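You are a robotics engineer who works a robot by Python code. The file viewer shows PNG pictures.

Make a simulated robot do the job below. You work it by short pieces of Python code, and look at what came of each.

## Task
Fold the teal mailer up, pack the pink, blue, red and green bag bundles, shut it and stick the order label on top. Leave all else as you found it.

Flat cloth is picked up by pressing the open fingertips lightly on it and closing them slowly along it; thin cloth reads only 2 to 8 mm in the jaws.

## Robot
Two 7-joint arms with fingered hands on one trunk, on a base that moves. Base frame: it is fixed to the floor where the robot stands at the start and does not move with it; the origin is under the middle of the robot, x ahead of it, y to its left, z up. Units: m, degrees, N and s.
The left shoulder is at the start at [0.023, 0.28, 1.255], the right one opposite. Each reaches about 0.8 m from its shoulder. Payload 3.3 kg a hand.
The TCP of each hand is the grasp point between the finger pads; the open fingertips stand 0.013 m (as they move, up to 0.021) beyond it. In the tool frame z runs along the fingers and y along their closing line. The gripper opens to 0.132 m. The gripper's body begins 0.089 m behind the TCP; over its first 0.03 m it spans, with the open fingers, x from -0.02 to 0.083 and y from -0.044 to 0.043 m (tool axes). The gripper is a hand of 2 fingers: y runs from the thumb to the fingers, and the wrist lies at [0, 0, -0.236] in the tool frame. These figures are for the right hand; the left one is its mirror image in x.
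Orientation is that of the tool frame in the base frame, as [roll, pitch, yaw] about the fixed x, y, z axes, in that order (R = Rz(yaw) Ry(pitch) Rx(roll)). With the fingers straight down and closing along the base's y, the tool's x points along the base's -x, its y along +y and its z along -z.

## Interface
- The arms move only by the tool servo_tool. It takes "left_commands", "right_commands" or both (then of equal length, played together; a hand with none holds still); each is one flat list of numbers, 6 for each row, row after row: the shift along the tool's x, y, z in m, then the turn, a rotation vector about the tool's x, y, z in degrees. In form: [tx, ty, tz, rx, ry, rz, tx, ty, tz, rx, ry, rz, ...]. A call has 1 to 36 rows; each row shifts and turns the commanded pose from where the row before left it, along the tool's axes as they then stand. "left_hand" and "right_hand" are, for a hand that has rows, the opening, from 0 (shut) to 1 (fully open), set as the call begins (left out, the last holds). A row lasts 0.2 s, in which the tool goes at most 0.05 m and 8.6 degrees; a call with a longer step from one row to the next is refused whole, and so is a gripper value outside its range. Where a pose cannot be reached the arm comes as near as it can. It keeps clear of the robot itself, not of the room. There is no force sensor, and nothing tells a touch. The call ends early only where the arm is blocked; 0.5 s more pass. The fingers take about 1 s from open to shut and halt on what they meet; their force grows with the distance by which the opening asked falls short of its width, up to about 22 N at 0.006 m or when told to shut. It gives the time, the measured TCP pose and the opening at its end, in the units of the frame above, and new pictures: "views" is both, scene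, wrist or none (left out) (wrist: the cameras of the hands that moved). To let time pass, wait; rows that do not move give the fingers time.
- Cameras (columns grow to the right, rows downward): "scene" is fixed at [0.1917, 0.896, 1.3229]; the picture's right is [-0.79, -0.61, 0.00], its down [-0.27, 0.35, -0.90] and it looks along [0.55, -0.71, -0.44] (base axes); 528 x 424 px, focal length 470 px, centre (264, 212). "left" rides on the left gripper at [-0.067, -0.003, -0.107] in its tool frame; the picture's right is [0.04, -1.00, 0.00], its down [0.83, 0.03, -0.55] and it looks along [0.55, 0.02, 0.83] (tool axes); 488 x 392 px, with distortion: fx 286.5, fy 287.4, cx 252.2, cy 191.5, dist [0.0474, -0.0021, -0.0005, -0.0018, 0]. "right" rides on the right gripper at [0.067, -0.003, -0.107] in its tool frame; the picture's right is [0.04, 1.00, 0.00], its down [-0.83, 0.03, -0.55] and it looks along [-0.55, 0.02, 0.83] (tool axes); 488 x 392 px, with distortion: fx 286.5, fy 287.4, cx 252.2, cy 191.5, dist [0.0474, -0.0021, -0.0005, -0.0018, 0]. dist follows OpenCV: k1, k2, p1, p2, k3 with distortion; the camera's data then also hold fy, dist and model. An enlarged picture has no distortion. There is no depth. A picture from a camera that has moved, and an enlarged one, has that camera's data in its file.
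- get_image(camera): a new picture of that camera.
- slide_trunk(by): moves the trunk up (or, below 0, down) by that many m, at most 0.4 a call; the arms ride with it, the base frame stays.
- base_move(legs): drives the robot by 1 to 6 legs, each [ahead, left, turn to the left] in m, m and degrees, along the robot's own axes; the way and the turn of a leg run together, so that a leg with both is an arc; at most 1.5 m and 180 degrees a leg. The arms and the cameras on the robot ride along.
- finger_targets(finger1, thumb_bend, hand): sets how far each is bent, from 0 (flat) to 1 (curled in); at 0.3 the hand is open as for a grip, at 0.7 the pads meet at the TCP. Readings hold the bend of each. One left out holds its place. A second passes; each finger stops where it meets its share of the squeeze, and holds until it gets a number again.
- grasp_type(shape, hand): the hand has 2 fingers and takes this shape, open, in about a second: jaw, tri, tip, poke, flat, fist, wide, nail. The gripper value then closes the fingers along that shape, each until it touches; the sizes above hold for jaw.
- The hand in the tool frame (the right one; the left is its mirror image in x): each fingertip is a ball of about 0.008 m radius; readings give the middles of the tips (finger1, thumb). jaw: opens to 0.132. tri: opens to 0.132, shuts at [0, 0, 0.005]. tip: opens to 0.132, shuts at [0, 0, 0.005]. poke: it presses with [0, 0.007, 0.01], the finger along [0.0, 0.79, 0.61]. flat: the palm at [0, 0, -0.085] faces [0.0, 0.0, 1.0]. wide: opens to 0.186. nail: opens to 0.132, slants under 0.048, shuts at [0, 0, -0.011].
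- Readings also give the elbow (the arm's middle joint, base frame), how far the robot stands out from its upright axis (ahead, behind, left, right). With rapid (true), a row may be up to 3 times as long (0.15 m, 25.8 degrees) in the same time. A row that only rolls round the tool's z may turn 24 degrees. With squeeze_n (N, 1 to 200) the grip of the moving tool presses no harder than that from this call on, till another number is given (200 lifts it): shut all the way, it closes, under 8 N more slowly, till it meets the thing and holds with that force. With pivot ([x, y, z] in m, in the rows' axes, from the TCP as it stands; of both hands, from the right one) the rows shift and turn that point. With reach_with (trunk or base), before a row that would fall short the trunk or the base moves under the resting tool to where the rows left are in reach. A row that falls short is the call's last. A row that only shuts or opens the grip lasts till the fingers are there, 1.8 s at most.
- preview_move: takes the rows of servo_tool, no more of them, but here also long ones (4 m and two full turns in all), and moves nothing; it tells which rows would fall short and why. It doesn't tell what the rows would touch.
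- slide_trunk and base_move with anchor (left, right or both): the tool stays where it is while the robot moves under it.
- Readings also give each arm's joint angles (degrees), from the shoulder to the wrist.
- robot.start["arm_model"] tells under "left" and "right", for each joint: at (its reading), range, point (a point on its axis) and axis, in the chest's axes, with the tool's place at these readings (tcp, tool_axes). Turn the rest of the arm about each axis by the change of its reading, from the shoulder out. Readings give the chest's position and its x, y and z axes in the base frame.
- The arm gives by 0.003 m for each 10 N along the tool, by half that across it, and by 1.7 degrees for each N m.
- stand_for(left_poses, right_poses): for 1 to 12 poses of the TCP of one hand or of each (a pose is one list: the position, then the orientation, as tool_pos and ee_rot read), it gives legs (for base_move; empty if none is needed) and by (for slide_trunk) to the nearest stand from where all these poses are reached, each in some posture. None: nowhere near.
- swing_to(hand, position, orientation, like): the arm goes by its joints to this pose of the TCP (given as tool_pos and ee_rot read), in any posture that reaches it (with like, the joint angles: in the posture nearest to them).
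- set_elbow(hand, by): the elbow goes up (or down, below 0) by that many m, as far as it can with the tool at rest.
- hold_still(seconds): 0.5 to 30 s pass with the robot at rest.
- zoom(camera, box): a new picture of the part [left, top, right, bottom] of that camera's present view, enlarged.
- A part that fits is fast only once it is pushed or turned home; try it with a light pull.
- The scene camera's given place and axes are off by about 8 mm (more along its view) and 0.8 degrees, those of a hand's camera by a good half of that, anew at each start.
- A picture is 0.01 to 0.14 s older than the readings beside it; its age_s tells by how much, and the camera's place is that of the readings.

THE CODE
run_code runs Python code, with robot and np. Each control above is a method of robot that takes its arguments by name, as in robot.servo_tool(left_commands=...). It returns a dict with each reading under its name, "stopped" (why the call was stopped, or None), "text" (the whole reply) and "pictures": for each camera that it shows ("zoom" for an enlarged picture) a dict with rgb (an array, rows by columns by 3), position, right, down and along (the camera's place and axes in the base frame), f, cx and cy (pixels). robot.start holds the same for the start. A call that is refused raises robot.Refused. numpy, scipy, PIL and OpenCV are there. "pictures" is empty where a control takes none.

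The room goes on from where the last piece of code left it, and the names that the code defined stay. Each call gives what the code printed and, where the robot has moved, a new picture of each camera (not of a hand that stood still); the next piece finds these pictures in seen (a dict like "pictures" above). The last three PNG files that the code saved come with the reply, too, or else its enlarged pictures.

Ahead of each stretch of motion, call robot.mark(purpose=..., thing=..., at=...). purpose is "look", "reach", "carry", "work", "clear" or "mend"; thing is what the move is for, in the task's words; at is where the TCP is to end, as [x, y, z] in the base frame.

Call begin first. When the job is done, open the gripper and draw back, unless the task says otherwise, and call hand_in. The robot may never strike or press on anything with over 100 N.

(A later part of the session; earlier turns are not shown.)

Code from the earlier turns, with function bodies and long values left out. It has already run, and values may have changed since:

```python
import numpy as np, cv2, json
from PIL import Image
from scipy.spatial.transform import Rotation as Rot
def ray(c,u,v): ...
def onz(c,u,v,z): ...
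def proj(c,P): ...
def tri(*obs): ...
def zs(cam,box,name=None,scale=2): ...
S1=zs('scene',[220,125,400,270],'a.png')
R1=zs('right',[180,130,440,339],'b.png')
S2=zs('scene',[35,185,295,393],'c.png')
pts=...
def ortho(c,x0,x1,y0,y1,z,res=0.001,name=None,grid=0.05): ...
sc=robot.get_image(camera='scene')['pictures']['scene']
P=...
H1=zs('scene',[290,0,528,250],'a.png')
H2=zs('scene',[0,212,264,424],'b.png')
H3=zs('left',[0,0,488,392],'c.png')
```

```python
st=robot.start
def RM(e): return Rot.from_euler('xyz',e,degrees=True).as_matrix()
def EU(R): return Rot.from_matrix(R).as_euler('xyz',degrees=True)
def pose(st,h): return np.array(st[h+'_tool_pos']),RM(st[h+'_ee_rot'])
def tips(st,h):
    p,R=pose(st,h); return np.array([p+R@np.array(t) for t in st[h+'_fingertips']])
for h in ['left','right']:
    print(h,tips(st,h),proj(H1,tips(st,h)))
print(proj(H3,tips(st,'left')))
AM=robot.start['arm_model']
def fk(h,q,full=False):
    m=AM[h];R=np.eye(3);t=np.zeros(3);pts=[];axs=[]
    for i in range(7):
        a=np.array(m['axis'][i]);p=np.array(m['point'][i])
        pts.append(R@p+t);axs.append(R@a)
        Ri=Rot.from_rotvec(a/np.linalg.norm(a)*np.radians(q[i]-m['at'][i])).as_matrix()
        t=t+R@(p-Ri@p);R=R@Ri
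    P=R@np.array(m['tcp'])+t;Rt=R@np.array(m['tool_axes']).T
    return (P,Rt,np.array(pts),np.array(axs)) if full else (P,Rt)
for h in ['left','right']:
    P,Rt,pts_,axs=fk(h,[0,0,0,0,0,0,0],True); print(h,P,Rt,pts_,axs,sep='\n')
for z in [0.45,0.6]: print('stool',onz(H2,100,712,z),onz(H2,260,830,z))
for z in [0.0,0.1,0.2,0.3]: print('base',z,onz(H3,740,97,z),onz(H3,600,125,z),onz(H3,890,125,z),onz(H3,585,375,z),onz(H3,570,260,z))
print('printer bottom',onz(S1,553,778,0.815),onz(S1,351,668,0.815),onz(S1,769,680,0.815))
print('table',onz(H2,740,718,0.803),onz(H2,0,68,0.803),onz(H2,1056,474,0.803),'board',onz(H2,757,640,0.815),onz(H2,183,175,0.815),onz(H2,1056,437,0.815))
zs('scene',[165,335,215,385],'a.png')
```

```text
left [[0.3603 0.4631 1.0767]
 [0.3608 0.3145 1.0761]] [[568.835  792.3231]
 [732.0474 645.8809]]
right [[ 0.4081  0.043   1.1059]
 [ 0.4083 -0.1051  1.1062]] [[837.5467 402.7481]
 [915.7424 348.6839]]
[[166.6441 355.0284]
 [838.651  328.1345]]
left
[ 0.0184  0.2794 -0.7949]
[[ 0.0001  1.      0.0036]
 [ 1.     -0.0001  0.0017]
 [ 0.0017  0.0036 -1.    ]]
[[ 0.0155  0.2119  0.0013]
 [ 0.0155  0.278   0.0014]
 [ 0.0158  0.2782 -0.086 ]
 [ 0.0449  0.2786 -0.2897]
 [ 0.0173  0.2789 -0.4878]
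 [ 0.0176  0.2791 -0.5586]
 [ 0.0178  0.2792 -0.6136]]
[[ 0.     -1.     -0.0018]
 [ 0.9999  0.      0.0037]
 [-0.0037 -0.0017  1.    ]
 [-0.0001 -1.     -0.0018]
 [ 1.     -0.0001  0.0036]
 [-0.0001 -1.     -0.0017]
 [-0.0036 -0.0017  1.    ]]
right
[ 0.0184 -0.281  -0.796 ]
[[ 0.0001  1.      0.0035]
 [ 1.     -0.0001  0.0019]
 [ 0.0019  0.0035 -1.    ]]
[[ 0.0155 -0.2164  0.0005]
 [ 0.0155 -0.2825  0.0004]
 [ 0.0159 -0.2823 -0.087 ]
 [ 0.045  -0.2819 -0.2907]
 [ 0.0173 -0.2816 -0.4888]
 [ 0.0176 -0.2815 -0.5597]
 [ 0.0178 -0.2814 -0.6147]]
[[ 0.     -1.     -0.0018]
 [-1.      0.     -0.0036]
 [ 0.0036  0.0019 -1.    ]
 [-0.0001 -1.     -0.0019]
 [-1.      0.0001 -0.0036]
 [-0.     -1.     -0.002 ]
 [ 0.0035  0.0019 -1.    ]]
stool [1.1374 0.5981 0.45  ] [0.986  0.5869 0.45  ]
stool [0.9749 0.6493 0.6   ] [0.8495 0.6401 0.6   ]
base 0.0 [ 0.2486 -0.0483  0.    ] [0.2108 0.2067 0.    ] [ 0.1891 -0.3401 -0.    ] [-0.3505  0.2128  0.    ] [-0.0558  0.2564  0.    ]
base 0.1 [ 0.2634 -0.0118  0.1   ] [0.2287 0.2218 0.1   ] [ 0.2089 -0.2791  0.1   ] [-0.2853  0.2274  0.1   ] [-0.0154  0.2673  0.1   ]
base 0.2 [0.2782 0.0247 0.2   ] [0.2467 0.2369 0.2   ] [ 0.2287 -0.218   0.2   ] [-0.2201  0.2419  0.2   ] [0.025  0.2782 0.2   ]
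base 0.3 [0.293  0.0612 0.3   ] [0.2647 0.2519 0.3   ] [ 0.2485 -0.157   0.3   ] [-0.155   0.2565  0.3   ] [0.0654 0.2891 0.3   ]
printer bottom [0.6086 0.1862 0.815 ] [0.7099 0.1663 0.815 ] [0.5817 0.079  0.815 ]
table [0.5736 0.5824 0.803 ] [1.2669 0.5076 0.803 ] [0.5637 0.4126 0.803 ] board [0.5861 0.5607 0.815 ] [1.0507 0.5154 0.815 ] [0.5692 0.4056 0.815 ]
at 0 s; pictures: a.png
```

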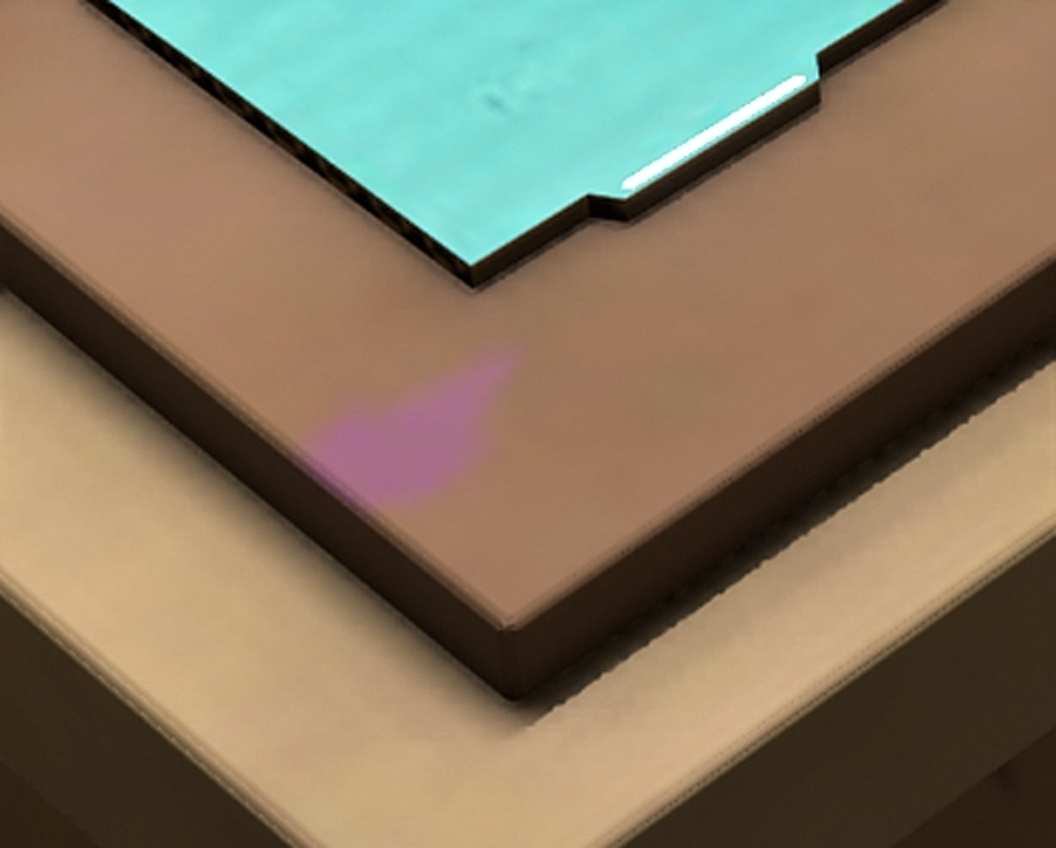

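```python
from scipy.optimize import least_squares
def unit(v): v=np.array(v,float); return v/np.linalg.norm(v)
def Rz(a): return Rot.from_euler('z',a,degrees=True).as_matrix()
def RV(ax,a): return Rot.from_rotvec(unit(ax)*np.radians(a)).as_matrix()
def ori(h,d,cam):
    z=unit(d);c=np.array(cam,float);c=unit(c-z*(c@z))
    x=c if h=='right' else -c
    return np.stack([x,np.cross(z,x),z],1)
def ori2(h,yaw,pitch,roll=0):
    # fingers point to azimuth yaw, pitch degrees below level; roll 0 = camera on top
    d=Rz(yaw)@np.array([np.cos(np.radians(pitch)),0,-np.sin(np.radians(pitch))])
    c=Rz(yaw)@np.array([np.sin(np.radians(pitch)),0,np.cos(np.radians(pitch))])
    return ori(h,d,RV(d,roll)@c)
def chest(st): return np.array(st['chest position']),np.array(st['chest axes']).T
def ik(h,p,R,ch,q0=None,n=8,seed=0):
    cp,cR=ch;pl=cR.T@(np.array(p)-cp);Rl=cR.T@R
    rg=np.array(AM[h]['range']);lo,hi=rg[:,0],rg[:,1];mid=(lo+hi)/2;hw=(hi-lo)/2
    rng=np.random.default_rng(seed);out=[]
    def f(q):
        P,Rt=fk(h,q)
        return np.r_[(P-pl)*1000,Rot.from_matrix(Rl.T@Rt).as_rotvec()*200,0.8*((q-mid)/hw)**3]
    seeds=[np.array(q0,float)] if q0 is not None else []
    while len(seeds)<n: seeds.append(mid+hw*rng.uniform(-.6,.6,7))
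    for s in seeds:
        r=least_squares(f,np.clip(s,lo+1,hi-1),bounds=(lo,hi),max_nfev=60)
        e=np.linalg.norm(r.fun[:6]);m=np.min(np.minimum(r.x-lo,hi-r.x))
        el=cp+cR@fk(h,r.x,True)[2][3]
        out.append((round(r.cost,2),round(e,1),round(m),np.round(r.x),np.round(el,2)))
    out.sort(key=lambda a:a[0]);return out[0]
def chest_at(x,y,hd,z): return np.array([x,y,z])+Rz(hd)@np.array([0.008,0,0]),Rz(hd)
tests=[('right','drag start',(0.78,0.45,0.825),ori2('right',0,50)),
('right','drag start y20',(0.78,0.45,0.825),ori2('right',20,50)),
('right','drag end',(0.60,0.51,0.825),ori2('right',20,65)),
('right','drag end 45',(0.63,0.50,0.825),ori2('right',45,60)),
('left','front under',(0.63,0.62,0.79),ori2('left',-80,20)),
('left','front over',(0.63,0.55,0.87),ori2('left',-80,45)),
('left','hold',(0.68,0.52,0.825),ori2('left',-80,55)),
('right','back under',(0.545,0.40,0.80),ori2('right',30,15)),
('right','back over',(0.545,0.46,0.86),ori2('right',30,15)),
('right','ears',(0.57,0.47,0.85),ori2('right',-5,55)),
('right','roll',(0.60,0.47,0.86),ori2('right',85,75)),
('right','roll b',(0.60,0.47,0.86),ori2('right',85,90)),
('right','roll c',(0.60,0.47,0.86),ori2('right',-95,90)),
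]
import time;t0=time.time()
for z in [1.15]:
  ch=chest_at(0.19,0.45,-5,z)
  for h,n,p,R in tests: print(z,h,n,ik(h,p,R,ch,n=4))
print(time.time()-t0)
```

```text
1.15 right drag start (np.float64(0.39), np.float64(0.0), 1, array([ 54., -22., -49.,  43.,   2., -66., 137.]), array([0.42, 0.27, 1.01]))
1.15 right drag start y20 (np.float64(0.23), np.float64(0.0), 9, array([ 50., -14., -39.,  52., -19., -60., 128.]), array([0.42, 0.24, 0.99]))
1.15 right drag end (np.float64(0.41), np.float64(0.0), 2, array([ 33., -21., -56.,  82.,  21., -97., 105.]), array([0.36, 0.28, 0.94]))
1.15 right drag end 45 (np.float64(0.27), np.float64(0.0), 16, array([  91.,   -7., -108.,   79.,  -49.,  -13., -145.]), array([0.48, 0.21, 1.15]))
1.15 left front under (np.float64(0.04), np.float64(0.0), 39, array([ 34.,  50., -50.,  75., -45.,  36., 115.]), array([0.38, 0.92, 0.99]))
1.15 left front over (np.float64(0.19), np.float64(0.0), 18, array([ 66.,  49., -69., 103., -55.,   5., 154.]), array([0.45, 0.91, 1.08]))
1.15 left hold (np.float64(0.19), np.float64(0.0), 23, array([ 73.,  31., -78.,  80., -60.,   3., 149.]), array([0.5 , 0.83, 1.08]))
1.15 right back under (np.float64(0.03), np.float64(0.0), 30, array([ -3.,  23., -62., 114.,  27., -21.,  96.]), array([0.18, 0.08, 0.87]))
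1.15 right back over (np.float64(0.05), np.float64(0.0), 25, array([  2.,  11., -70., 119.,  39., -34.,  82.]), array([0.21, 0.14, 0.86]))
1.15 right ears (np.float64(0.52), np.float64(0.0), 4, array([  48.,  -12.,  -84.,   95.,   34., -111.,  143.]), array([0.4 , 0.23, 0.96]))
1.15 right roll (np.float64(0.52), np.float64(0.0), 7, array([ 95., -11., -98.,  61., -70.,  13., 165.]), array([0.47, 0.23, 1.17]))
1.15 right roll b (np.float64(224.19), np.float64(21.1), 0, array([ 112.,  -23., -128.,   66.,  -47.,   35., -172.]), array([0.45, 0.28, 1.23]))
1.15 right roll c (np.float64(156.69), np.float64(17.7), 0, array([ 101.,  -23., -110.,   53.,  -72.,   22.,  -12.]), array([0.45, 0.28, 1.19]))
9.398531913757324
at 0 s; pictures: none, as the robot has not moved
```

```python
def rod(a,t):
    x,y,z=a;c=np.cos(t);s=np.sin(t);C=1-c
    return np.array([[c+x*x*C,x*y*C-z*s,x*z*C+y*s],[y*x*C+z*s,c+y*y*C,y*z*C-x*s],[z*x*C-y*s,z*y*C+x*s,c+z*z*C]])
MM={h:dict(ax=[unit(a) for a in AM[h]['axis']],pt=np.array(AM[h]['point']),at=np.array(AM[h]['at']),tcp=np.array(AM[h]['tcp']),T=Rot.from_matrix(np.array(AM[h]['tool_axes']).T).as_matrix(),rg=np.array(AM[h]['range'])) for h in AM}
def fk(h,q,full=False):
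    m=MM[h];R=np.eye(3);t=np.zeros(3);pts=np.zeros((7,3));axs=np.zeros((7,3));dq=np.radians(np.array(q)-m['at'])
    for i in range(7):
        p=m['pt'][i];pts[i]=R@p+t;axs[i]=R@m['ax'][i]
        Ri=rod(m['ax'][i],dq[i]);t=t+R@(p-Ri@p);R=R@Ri
    P=R@m['tcp']+t;Rt=R@m['T']
    return (P,Rt,pts,axs) if full else (P,Rt)
def rv(R):
    c=np.clip((np.trace(R)-1)/2,-1,1);t=np.arccos(c)
    if t>3.1: return Rot.from_matrix(R).as_rotvec()
    v=np.array([R[2,1]-R[1,2],R[0,2]-R[2,0],R[1,0]-R[0,1]])
    return v*(0.5 if t<1e-6 else t/(2*np.sin(t)))
def ik1(h,pl,Rl,q,it=60):
    rg=MM[h]['rg'];lo,hi=rg[:,0],rg[:,1];mid=(lo+hi)/2;hw=(hi-lo)/2;q=np.array(q,float)
    for k in range(it):
        P,Rt,pts,axs=fk(h,q,True)
        e=np.r_[pl-P,0.2*rv(Rl@Rt.T)]
        J=np.vstack([np.cross(axs,P-pts).T,0.2*axs.T])
        s=(q-mid)/hw;w=0.004
        g=w*s**5;G=np.diag(w*5*s**4/np.radians(hw))
        dq=np.linalg.solve(J.T@J+G@G+2e-5*np.eye(7)+np.linalg.norm(e)**2*0.3*np.eye(7),J.T@e-G@g)
        q=np.clip(q+np.degrees(np.clip(dq,-.4,.4)),lo,hi)
        if np.abs(dq).max()<2e-3: break
    P,Rt=fk(h,q);e=np.linalg.norm(np.r_[pl-P,0.2*rv(Rl@Rt.T)])
    return q,e,np.min(np.minimum(q-lo,hi-q))
def ik(h,p,R,ch,q0=None,n=5,seed=0):
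    cp,cR=ch;pl=cR.T@(np.array(p)-cp);Rl=cR.T@R
    rg=MM[h]['rg'];lo,hi=rg[:,0],rg[:,1];mid=(lo+hi)/2;hw=(hi-lo)/2
    rng=np.random.default_rng(seed);out=[]
    seeds=[np.array(q0,float)] if q0 is not None else [np.array([60,30,-70,80,-30,0,j]) for j in (-110,0,110)]
    while len(seeds)<n: seeds.append(mid+hw*rng.uniform(-.6,.6,7))
    for s in seeds:
        q,e,m=ik1(h,pl,Rl,s);out.append((m-3000*max(e-0.001,0),q))
    sc_,q=max(out,key=lambda a:a[0])
    return int(round(sc_)),np.round(q).astype(int),np.round(cp+cR@fk(h,q,True)[2][3],2)
tests=[('right','hold0',(0.778,0.451,0.825),ori2('right',35,50)),
('left','under0',(0.81,0.575,0.80),ori2('left',-60,25)),
('left','over0',(0.80,0.49,0.87),ori2('left',-50,40)),
('left','Lpinch0',(0.79,0.517,0.865),ori2('left',-7,75)),
('left','Lpinch1',(0.545,0.44,0.865),ori2('left',85,75)),
('right','Rpinch0',(0.79,0.517,0.865),ori2('right',-7,50)),
('right','Rpinch1',(0.545,0.44,0.865),ori2('right',85,50)),
('right','hold1',(0.62,0.44,0.825),ori2('right',75,50)),
('left','bunder',(0.73,0.575,0.80),ori2('left',-90,15)),
('left','bover',(0.655,0.575,0.865),ori2('left',-90,15)),
('left','ears',(0.61,0.60,0.85),ori2('left',-95,45)),
('left','roll',(0.61,0.59,0.87),ori2('left',-5,90,180)),
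('right','ears',(0.60,0.38,0.85),ori2('right',85,45)),
('right','roll',(0.60,0.39,0.87),ori2('right',-5,90,180)),
('left','hold2',(0.62,0.53,0.825),ori2('left',-85,55)),
]
print([t[1] for t in tests]);t0=time.time()
for y in [0.36,0.43,0.50]:
  for z in [1.05,1.13,1.21]:
    ch=chest_at(0.25,y,-5,z)
    print(y,z,[ik(h,p,R,ch,n=4)[0] for h,n,p,R in tests])
print(time.time()-t0)
```

```text
['hold0', 'under0', 'over0', 'Lpinch0', 'Lpinch1', 'Rpinch0', 'Rpinch1', 'hold1', 'bunder', 'bover', 'ears', 'roll', 'ears', 'roll', 'hold2']
0.36 1.05 [7, 28, 7, 19, 16, -600, 19, 18, 32, 31, 23, 16, 5, -63, 7]
0.36 1.13 [6, 32, 15, 20, 14, -570, 11, 11, 34, 35, 28, 17, 13, -69, 18]
0.36 1.21 [5, 37, 24, 23, 11, -564, 14, 23, -22, 38, 33, 18, 24, -101, 28]
0.43 1.05 [20, 27, 14, 19, 3, -379, 11, 12, 32, 29, 21, 20, 2, 12, -25]
0.43 1.13 [19, 32, 16, 20, 2, -341, 3, 7, 36, 34, 29, 20, 15, 11, 10]
0.43 1.21 [16, 37, 24, 21, -3, -367, 13, 21, 12, 38, 32, 20, 26, 10, 25]
0.5 1.05 [31, 26, 21, 10, -202, -33, 2, 3, 32, 28, 12, 22, 8, 22, 2]
0.5 1.13 [26, 32, 16, 12, -220, 2, -13, 9, 35, 33, 24, 22, 21, 22, 4]
0.5 1.21 [22, 39, 27, 11, -257, 2, 16, 23, 22, 37, 30, 21, 28, 21, 21]
10.661651611328125
at 0 s; pictures: none, as the robot has not moved
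```

```python
def show(s,keys=('tool_pos','ee_rot','finger_gap','joint angles','elbow')):
    print('stopped:',s['stopped'],'| t',s['clock'],'| robot',s.get('robot x, y, heading'),'| chest',s.get('chest position'))
    for h in ['left','right']:
        print(' ',h,*[s.get(h+'_'+k) for k in keys])
    ex=[l for l in s['text'].split('\n') if l.split(':')[0] not in s]
    if ex: print('  text:',ex)
R0=robot.get_image(camera='right')['pictures']['right']
robot.mark(purpose='reach',thing='teal mailer',at=[0.65,0.36,1.11])
d=Rz(2.75-0.2)@np.array([0.245,0.43-0.0025,0])
st=robot.base_move(legs=[[float(d[0]),float(d[1]),-5.7]]);show(st)
stA=st
RA=robot.get_image(camera='right')['pictures']['right']
RAz=zs('right',[90,100,430,373],'a.png')
SA=robot.get_image(camera='scene')['pictures']['scene']
```

```text
stopped: None | t 3.3 | robot [0.2493, 0.4201, -5.7] | chest [0.2551, 0.4253, 1.2541]
  left [0.6437, 0.7758, 1.0818] [-179.8, -0.1, 174.3] 0.1316 [-26.3, 143.5, 20.7, 110.6, -54.0, 35.8, -124.2] [0.4449, 0.8509, 1.4574]
  right [0.65, 0.3515, 1.1132] [-179.8, -0.2, 174.3] 0.1319 [125.6, -12.7, -112.0, 62.4, -80.8, 43.6, 71.8] [0.4844, 0.2115, 1.4064]
at 3 s; pictures: scene, right, left, a.png
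```

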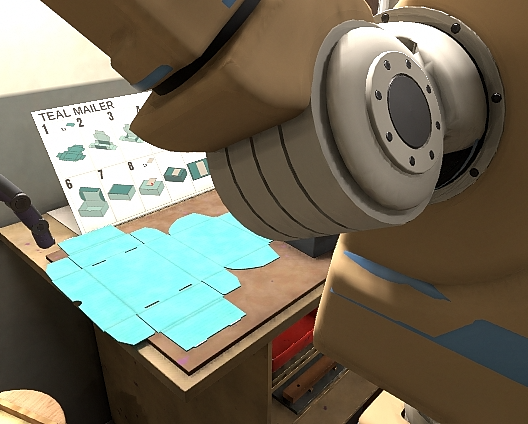

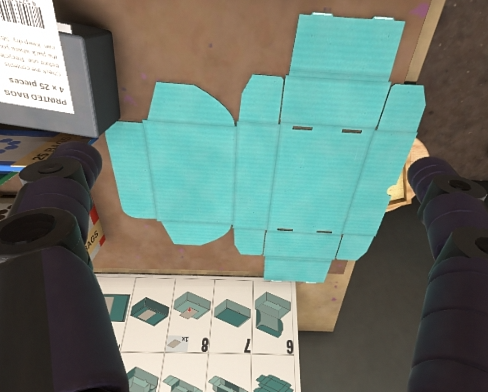

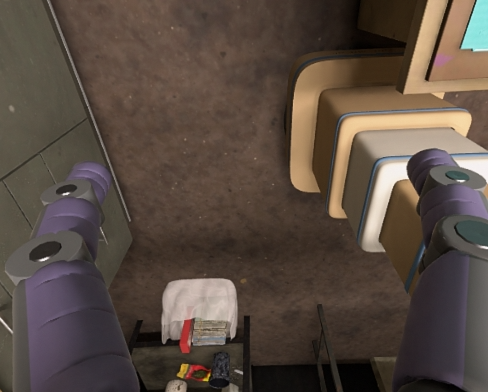

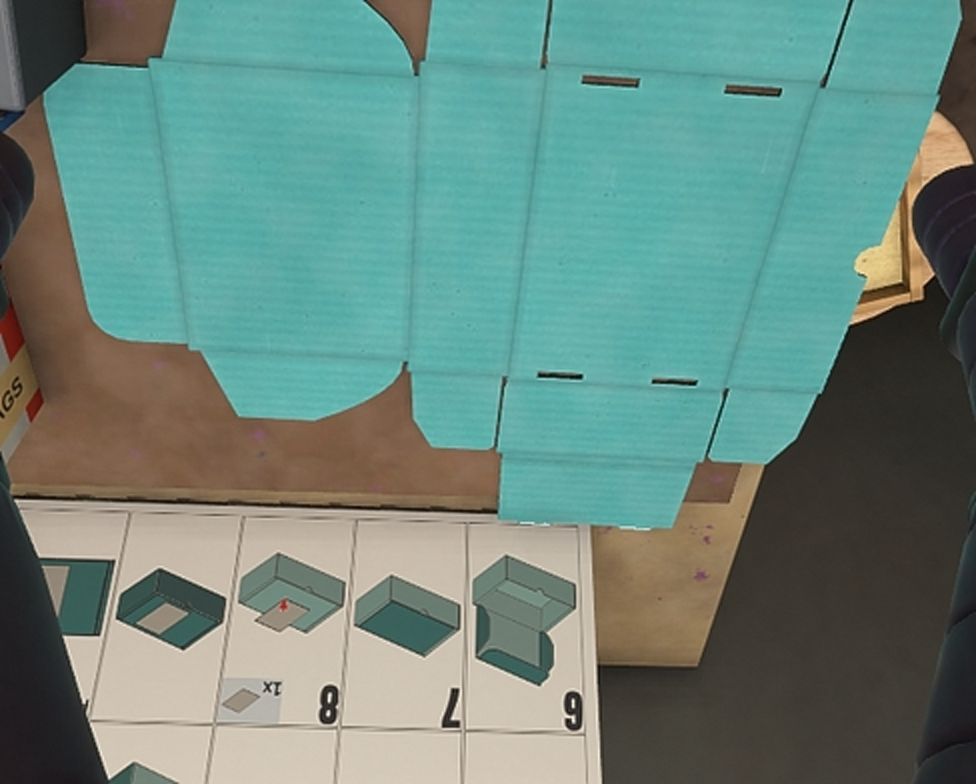

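```python
RAn=zs('right',[220,0,460,193],'a.png')
LAz=zs('left',[368,0,488,96],'b.png')
RAf=zs('right',[60,0,460,321])
ortho(RAf,0.54,1.12,0.06,0.64,0.817,0.0006,'c.png');
pts={'base near +y':((416,529),(822,86)),'base near -y':((679,394),(544,68)),'base far -y':((442,239),(503,377)),'base far +y':((190,341),(724,390)),
'lidhinge near':((771,337),(417,74)),'lidhinge far':((549,203),(407,363)),'front top near':((281,596),(941,96)),'front top far':((70,393),(822,393)),'far inner +y':((92,242),(673,527)),'far inner -y':((311,165),(498,519)),'lid front near':((953,243),(148,58))}
for k,(a,b) in pts.items(): print(k,*tri((S2,*a),(RAz,*b)),onz(RAz,*b,0.817))
for k,(a,b) in {'lid far corner':((582,657),(202,351)),'dust far':((584,716),(237,417)),'lid hinge far':((779,685),(407,363)),'base corner':((870,702),(503,377)),'lid hinge near':((936,457),(417,74))}.items():
    print('RR',k,*tri((R1,*a),(RAz,*b)))
```

```text
base near +y [0.7505 0.524  0.8161] [0.0021, 0.0021] [0.7521 0.525  0.817 ]
base near -y [0.7348 0.3843 0.8132] [0.0017, 0.0017] [0.7349 0.3849 0.817 ]
base far -y [0.9368 0.3573 0.8134] [0.0024, 0.0024] [0.9366 0.3582 0.817 ]
base far +y [0.9529 0.4979 0.8157] [0.0026, 0.0026] [0.955 0.499 0.817]
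lidhinge near [0.7352 0.32   0.8111] [0.0017, 0.0017] [0.7345 0.3213 0.817 ]
lidhinge far [0.9202 0.2973 0.8148] [0.003, 0.003] [0.9219 0.2986 0.817 ]
front top near [0.7584 0.5843 0.8175] [0.0023, 0.0023] [0.7608 0.5862 0.817 ]
front top far [0.9553 0.5589 0.8185] [0.0033, 0.0033] [0.9609 0.5619 0.817 ]
far inner +y [1.0788 0.4748 0.8176] [0.0045, 0.0045] [1.0864 0.4771 0.817 ]
far inner -y [1.0641 0.3489 0.8162] [0.0053, 0.0053] [1.0711 0.3504 0.817 ]
lid front near [0.7234 0.184  0.8051] [0.0006, 0.0006] [0.719  0.1886 0.817 ]
RR lid far corner [0.9041 0.1733 0.819 ] [0.0002, 0.0002]
RR dust far [0.9577 0.1845 0.8223] [0.0006, 0.0006]
RR lid hinge far [0.9221 0.2978 0.8198] [0.0022, 0.0022]
RR base corner [0.9349 0.3573 0.8215] [0.0019, 0.0019]
RR lid hinge near [0.7334 0.3217 0.8185] [0.0006, 0.0006]
at 3 s; pictures: a.png, b.png, c.png
```

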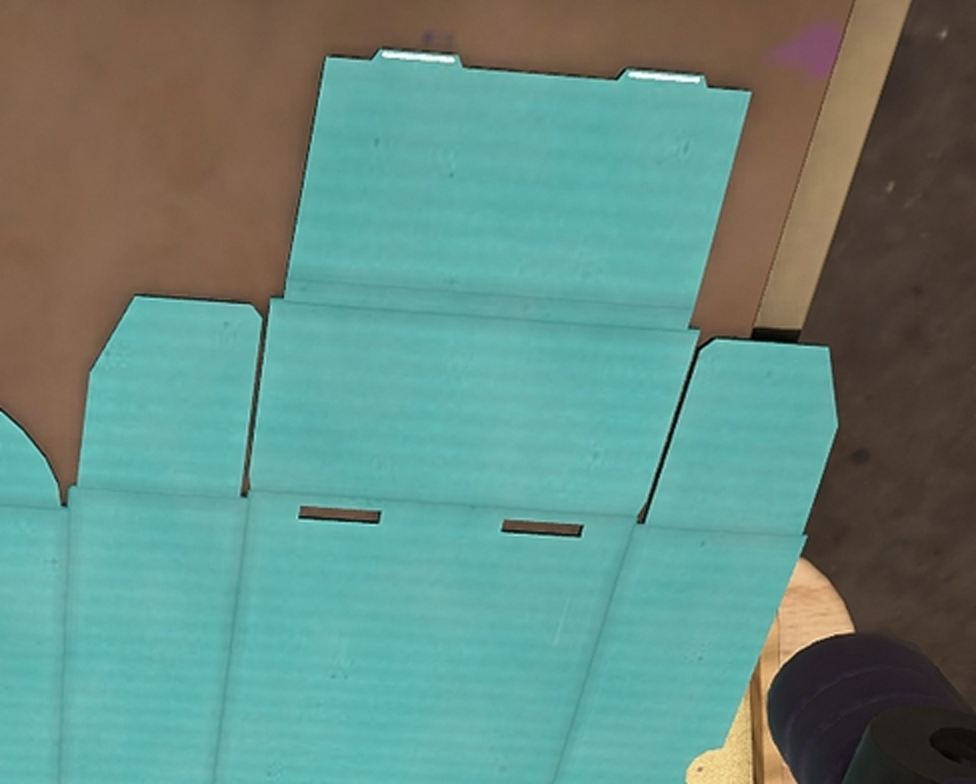

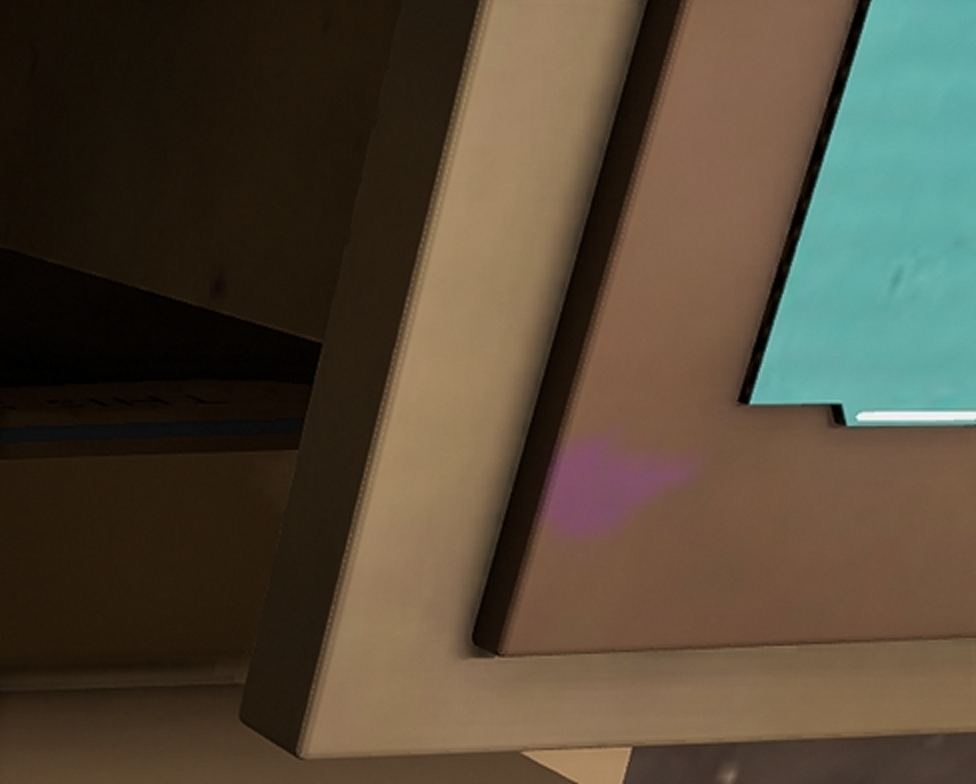

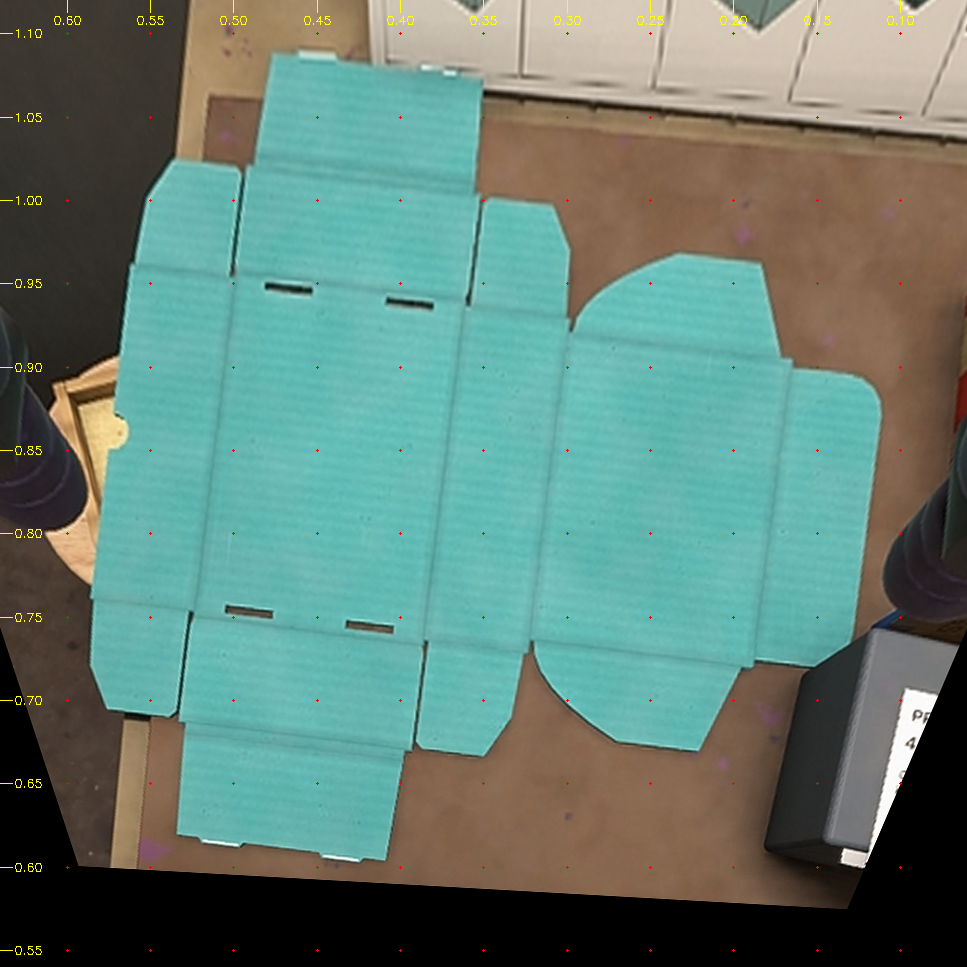

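```python
def circ(c,P,r,im,col=(0,255,0)):
    d=unit(P-c['position']);a=unit(np.cross(d,[0.1,0.2,1]));b=np.cross(d,a)
    pp=proj(c,[P+r*(a*np.cos(t)+b*np.sin(t)) for t in np.linspace(0,2*np.pi,40)])
    cv2.polylines(im,[np.round((pp-0.5)*16).astype(np.int32)],True,col,1,cv2.LINE_AA,4)
TZ={};ims=[]
for h in ['left','right']:
    c=robot.get_image(camera=h)['pictures'][h];row=[]
    for i,P in enumerate(tips(st,h)):
        u,v=proj(c,P)[0]
        z=zs(h,[u-45,v-36,u+45,v+36],None,1);TZ[h,i]=z
        im=(255*(z['rgb']/255.)**0.6).astype(np.uint8).copy();circ(z,P,0.008,im);row.append(im);print(h,i,proj(z,P))
    ims.append(np.hstack(row))
Image.fromarray(np.vstack(ims)).save('a.png')
```

```text
left 0 [[240.4765 195.7333]]
left 1 [[246.9335 196.3486]]
right 0 [[246.9004 195.8439]]
right 1 [[240.7825 196.1402]]
at 3 s; pictures: a.png
```

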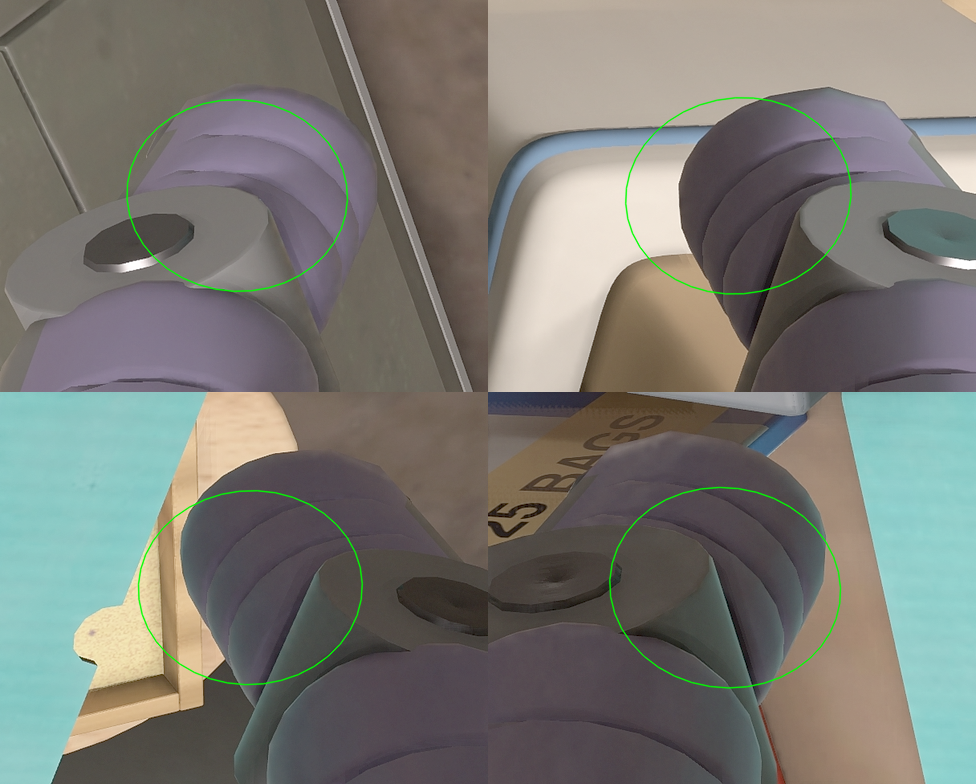

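```python
CORR={'scene':np.zeros(6),'left':np.zeros(6),'right':np.zeros(6)}
def fix(c,name,x=None):
    x=CORR[name] if x is None else x
    A=np.stack([c['right'],c['down'],c['along']],1);U,_,Vt=np.linalg.svd(A);A=U@Vt
    B=A@Rot.from_rotvec(x[3:]).as_matrix();d=dict(c)
    d['position']=np.array(c['position'])+A@x[:3];d['right'],d['down'],d['along']=B.T
    return d
OBS=[];KNOWN=[]
def ob(pid,*a):
    for name,c,uv in a: OBS.append((pid,name,c,np.array(uv,float)))
for k,(a,b) in {'label far +y':((443,497),(657,490)),'label far -y':((589,446),(490,459)),'label near -y':((820,551),(603,236)),'label near +y':((672,615),(790,279)),
'pink far top':((667,274),(224,555)),'blue -y top':((598,267),(246,600)),'blue +y top':((362,368),(583,628)),'green -y top':((661,208),(62,620)),'green +y top':((443,297),(398,650)),'red near top':((324,299),(461,701)),'black -y':((500,162),(55,741)),'black +y':((281,245),(360,758))}.items():
    ob(k,('scene',S1,a),('right',R1,b))
ob('F base near +y',('scene',S2,(415,527)),('right',RAz,(822,87)),('right',RAn,(641,523)))
ob('F base near -y',('scene',S2,(678,393)),('right',RAz,(544,68)),('right',RAn,(244,496)))
ob('F base far -y',('scene',S2,(442,239)),('right',RAz,(503,377)),('right',R1,(870,702)))
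ob('F base far +y',('scene',S2,(190,341)),('right',RAz,(724,390)))
ob('F lidhinge near',('scene',S2,(769,336)),('right',RAz,(417,74)),('right',R1,(936,459)))
ob('F lidhinge far',('scene',S2,(549,204)),('right',RAz,(407,363)),('right',R1,(779,685)))
ob('F front top near',('scene',S2,(280,597)),('right',RAz,(941,96)),('right',RAn,(806,536)))
ob('F front top far',('scene',S2,(68,393)),('right',RAz,(823,393)))
ob('F far inner +y',('scene',S2,(91,241)),('right',RAz,(673,527)))
ob('F far inner -y',('scene',S2,(311,164)),('right',RAz,(498,519)))
ob('F near inner +y',('scene',S2,(618,672)),('right',RAn,(751,91)),('left',LAz,(749,404)))
ob('F near inner -y',('scene',S2,(857,526)),('right',RAn,(325,56)))
ob('F near outer +y',('scene',S2,(499,600)),('right',RAn,(699,328)))
ob('F near outer -y',('scene',S2,(767,453)),('right',RAn,(271,297)))
ob('F lid near corner',('scene',S2,(955,242)),('right',RAz,(148,58)))
ob('F dust far',('scene',S2,(648,115)),('right',RAz,(237,417)),('right',R1,(584,716)))
ob('F dust far root',('scene',S2,(728,132)),('right',RAz,(202,351)),('right',R1,(582,657)))
ob('board corner',('scene',H2,(757,639)),('left',LAz,(505,654)))
ob('table corner',('scene',H2,(740,718)),('left',LAz,(304,756)))
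ob('table far corner',('scene',H2,(-2,68)),('right',RAz,(697,666)))
for (h,i),uv in {('left',0):(271,188),('left',1):(301,191),('right',0):(289,161),('right',1):(226,146)}.items():
    KNOWN.append((h,TZ[h,i],tips(stA,h)[i],np.array(uv,float),10))
for P,uv in zip(list(tips(robot.start,'left'))+list(tips(robot.start,'right')),[(564,795),(729,647),(836,407),(913,354)]):
    KNOWN.append(('scene',H1,P,np.array(uv,float),4))
def pj(c,P):
    d=P-c['position'];x=d@c['right']/(d@c['along']);y=d@c['down']/(d@c['along'])
    return np.array([x*c['f']+c['cx'],y*c.get('fy',c['f'])+c['cy']])
def BA(zknown=None):
    ids=sorted({o[0] for o in OBS});P0={}
    for k in ids: P0[k]=tri(*[(c,*uv) for p,n,c,uv in OBS if p==k])[0]
    names=['scene','left','right'];grp=sorted({(n,tuple(np.round(c['position'],4))) for p,n,c,uv in OBS if n!='scene'})
    x0=np.r_[np.zeros(18),0.817,np.concatenate([P0[k] for k in ids]),np.zeros(6*len(grp))]
    def f(x):
        cor={n:x[6*i:6*i+6] for i,n in enumerate(names)};P={k:x[19+3*i:22+3*i] for i,k in enumerate(ids)};g=x[19+3*len(ids):].reshape(-1,6)
        r=[cor['scene']/np.r_[.005,.005,.008,[np.radians(.6)]*3],cor['left']/np.r_[[.003]*3,[np.radians(.4)]*3],cor['right']/np.r_[[.003]*3,[np.radians(.4)]*3],(g/np.r_[[.0008]*3,[np.radians(.1)]*3]).ravel()]
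        cache={}
        for p,n,c,uv in OBS:
            if id(c) not in cache: cache[id(c)]=fix(c,n,cor[n]+(0 if n=='scene' else g[grp.index((n,tuple(np.round(c['position'],4))))]))
            r.append((pj(cache[id(c)],P[p])-uv)/1.5)
        for n,c,Pk,uv,s in KNOWN: r.append((pj(fix(c,n,cor[n]),Pk)-uv)/s)
        r.append([(P[k][2]-x[18])/0.0004 for k in ids if k.startswith('F ')])
        if zknown: r.append([(x[18]-zknown)/0.0007])
        return np.concatenate(r)
    r=least_squares(f,x0,x_scale=0.003,loss='soft_l1');x=r.x
    cov=np.linalg.inv(r.jac.T@r.jac)
    for i,n in enumerate(names): CORR[n]=x[6*i:6*i+6];print(n,x[6*i:6*i+3],np.degrees(x[6*i+3:6*i+6]))
    print('cost',r.cost,'zflat',x[18],'+-',np.sqrt(cov[18,18]))
    return {k:x[19+3*i:22+3*i] for i,k in enumerate(ids)}
PT=BA()
for k,v in PT.items(): print(k,v)
```

```text
scene [ 0.0025  0.002  -0.009 ] [ 0.3064 -0.3282 -0.0407]
left [-0.0038  0.0007  0.0012] [0.1379 0.1879 0.0625]
right [-0.0009  0.0034  0.0047] [0.3508 0.0152 0.1464]
cost 29.70402261652523 zflat 0.8136884062915172 +- 0.0015726661938851077
F base far +y [0.9593 0.4991 0.8136]
F base far -y [0.9418 0.3577 0.8136]
F base near +y [0.7564 0.5248 0.8138]
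F base near -y [0.7385 0.3843 0.8136]
F dust far [0.963  0.1832 0.8138]
F dust far root [0.9069 0.1719 0.8137]
F far inner +y [1.0888 0.4757 0.8137]
F far inner -y [1.0714 0.3488 0.8137]
F front top far [0.9643 0.5609 0.8138]
F front top near [0.7647 0.5853 0.8136]
F lid near corner [0.7221 0.1891 0.8136]
F lidhinge far [0.9257 0.2966 0.8137]
F lidhinge near [0.7375 0.3215 0.8136]
F near inner +y [0.6233 0.5339 0.8139]
F near inner -y [0.6074 0.4088 0.8137]
F near outer +y [0.6908 0.5328 0.8137]
F near outer -y [0.6729 0.3935 0.8136]
black +y [0.8529 0.0282 0.9134]
black -y [ 0.8391 -0.1191  0.9147]
blue +y top [0.7462 0.1167 0.9147]
blue -y top [ 0.732  -0.0305  0.9149]
board corner [0.5913 0.5598 0.8099]
green +y top [0.7634 0.0375 0.9151]
green -y top [ 0.7483 -0.1097  0.9149]
label far +y [0.6891 0.1441 0.8874]
label far -y [0.6728 0.0699 0.8863]
label near +y [0.5781 0.1691 0.8854]
label near -y [0.5613 0.095  0.8853]
pink far top [ 0.7046 -0.0403  0.915 ]
red near top [0.799  0.0702 0.9157]
table corner [0.5764 0.5833 0.7999]
table far corner [1.2806 0.5127 0.8043]
at 3 s; pictures: none, as the robot has not moved
```

```python
PT=BA(0.8132)
def orthoF(c,o,psi,a0,a1,b0,b1,z,res=0.0005,name=None,grid=0.02):
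    R=Rz(psi);d=dict(c);d['position']=R.T@(np.array(c['position'])-np.array([o[0],o[1],0]))
    for k in ['right','down','along']: d[k]=R.T@c[k]
    return ortho(d,a0,a1,b0,b1,z,res,name,grid)
cs=np.array([PT['F base '+k] for k in ['near +y','near -y','far -y','far +y']]);C0=cs.mean(0)
dv=cs[2]+cs[3]-cs[0]-cs[1];PSI0=np.degrees(np.arctan2(dv[1],dv[0]))-90;print(C0,PSI0)
for k,v in PT.items():
    if k.startswith('F '): print(k,Rz(PSI0).T@(v-C0))
    else: print('   ',k,v)
orthoF(fix(RAf,'right'),C0,PSI0,-0.15,0.35,-0.26,0.26,0.8132,0.0005,'a.png',0.05);
orthoF(fix(RAn,'right'),C0,PSI0,-0.14,0.15,-0.25,-0.05,0.8132,0.00025,'b.png',0.02);
rz=fix(RAz,'right');rn=fix(RAn,'right');la=fix(LAz,'left');r1=fix(R1,'right')
print('board left edge',onz(rn,855,0,0.81),onz(rn,757,328,0.81),onz(rz,729,502,0.81))
print('table left edge',onz(rn,910,0,0.80),onz(rn,803,328,0.80),onz(rz,697,666,0.80))
print('board near edge',onz(la,505,654,0.81),onz(la,976,637,0.81),onz(r1,870,140,0.81),onz(r1,97,45,0.81))
print('table near edge',onz(la,304,756,0.80),onz(la,976,733,0.80),onz(r1,900,100,0.80),onz(r1,130,0,0.80))
```

```text
scene [ 0.0025  0.0021 -0.0093] [ 0.3007 -0.3283 -0.0551]
left [-0.0037  0.0008  0.0012] [0.1488 0.1601 0.0435]
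right [-0.0009  0.0034  0.0048] [0.3574 0.0056 0.138 ]
cost 29.744179170155544 zflat 0.8132808372908216 +- 0.0006458822596830737
[0.8492 0.4415 0.8132] -97.33513775198662
F base far +y [-0.0713  0.1021 -0.0001]
F base far -y [ 0.0713  0.1028 -0.    ]
F base near +y [-0.0709 -0.1025  0.0001]
F base near -y [ 0.0709 -0.1023 -0.    ]
F dust far [0.2417 0.1462 0.0002]
F dust far root [0.2601 0.092  0.0001]
F far inner +y [-0.0646  0.2336  0.    ]
F far inner -y [0.0636 0.2326 0.0001]
F front top far [-0.1333  0.0992  0.0001]
F front top near [-0.132  -0.102  -0.0001]
F lid near corner [ 0.2667 -0.0936 -0.0001]
F lidhinge far [0.1339 0.0946 0.    ]
F lidhinge near [ 0.1333 -0.0953 -0.    ]
F near inner +y [-0.0629 -0.2358  0.0002]
F near inner -y [ 0.0634 -0.2355  0.0001]
F near outer +y [-0.0704 -0.1686  0.    ]
F near outer -y [ 0.0702 -0.1686 -0.    ]
    black +y [0.8531 0.0281 0.9131]
    black -y [ 0.8393 -0.1193  0.9144]
    blue +y top [0.7464 0.1166 0.9145]
    blue -y top [ 0.7322 -0.0307  0.9147]
    board corner [0.5913 0.5599 0.8095]
    green +y top [0.7635 0.0374 0.9149]
    green -y top [ 0.7485 -0.1098  0.9147]
    label far +y [0.6892 0.144  0.8871]
    label far -y [0.6729 0.0698 0.8861]
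    label near +y [0.5782 0.169  0.8851]
    label near -y [0.5614 0.0949 0.8851]
    pink far top [ 0.7047 -0.0404  0.9148]
    red near top [0.7992 0.0701 0.9155]
    table corner [0.5764 0.5834 0.7995]
    table far corner [1.2811 0.5129 0.8037]
board left edge [0.6019 0.5602 0.81  ] [0.6919 0.5528 0.81  ] [1.0675 0.514  0.81  ]
table left edge [0.6031 0.5814 0.8   ] [0.6953 0.5731 0.8   ] [1.2872 0.514  0.8   ]
board near edge [0.5914 0.5607 0.81  ] [0.584 0.49  0.81 ] [0.5583 0.2276 0.81  ] [ 0.5277 -0.098   0.81  ]
table near edge [0.5765 0.5841 0.8   ] [0.5653 0.4781 0.8   ] [0.544  0.2402 0.8   ] [ 0.512  -0.0853  0.8   ]
at 3 s; pictures: a.png, b.png
```

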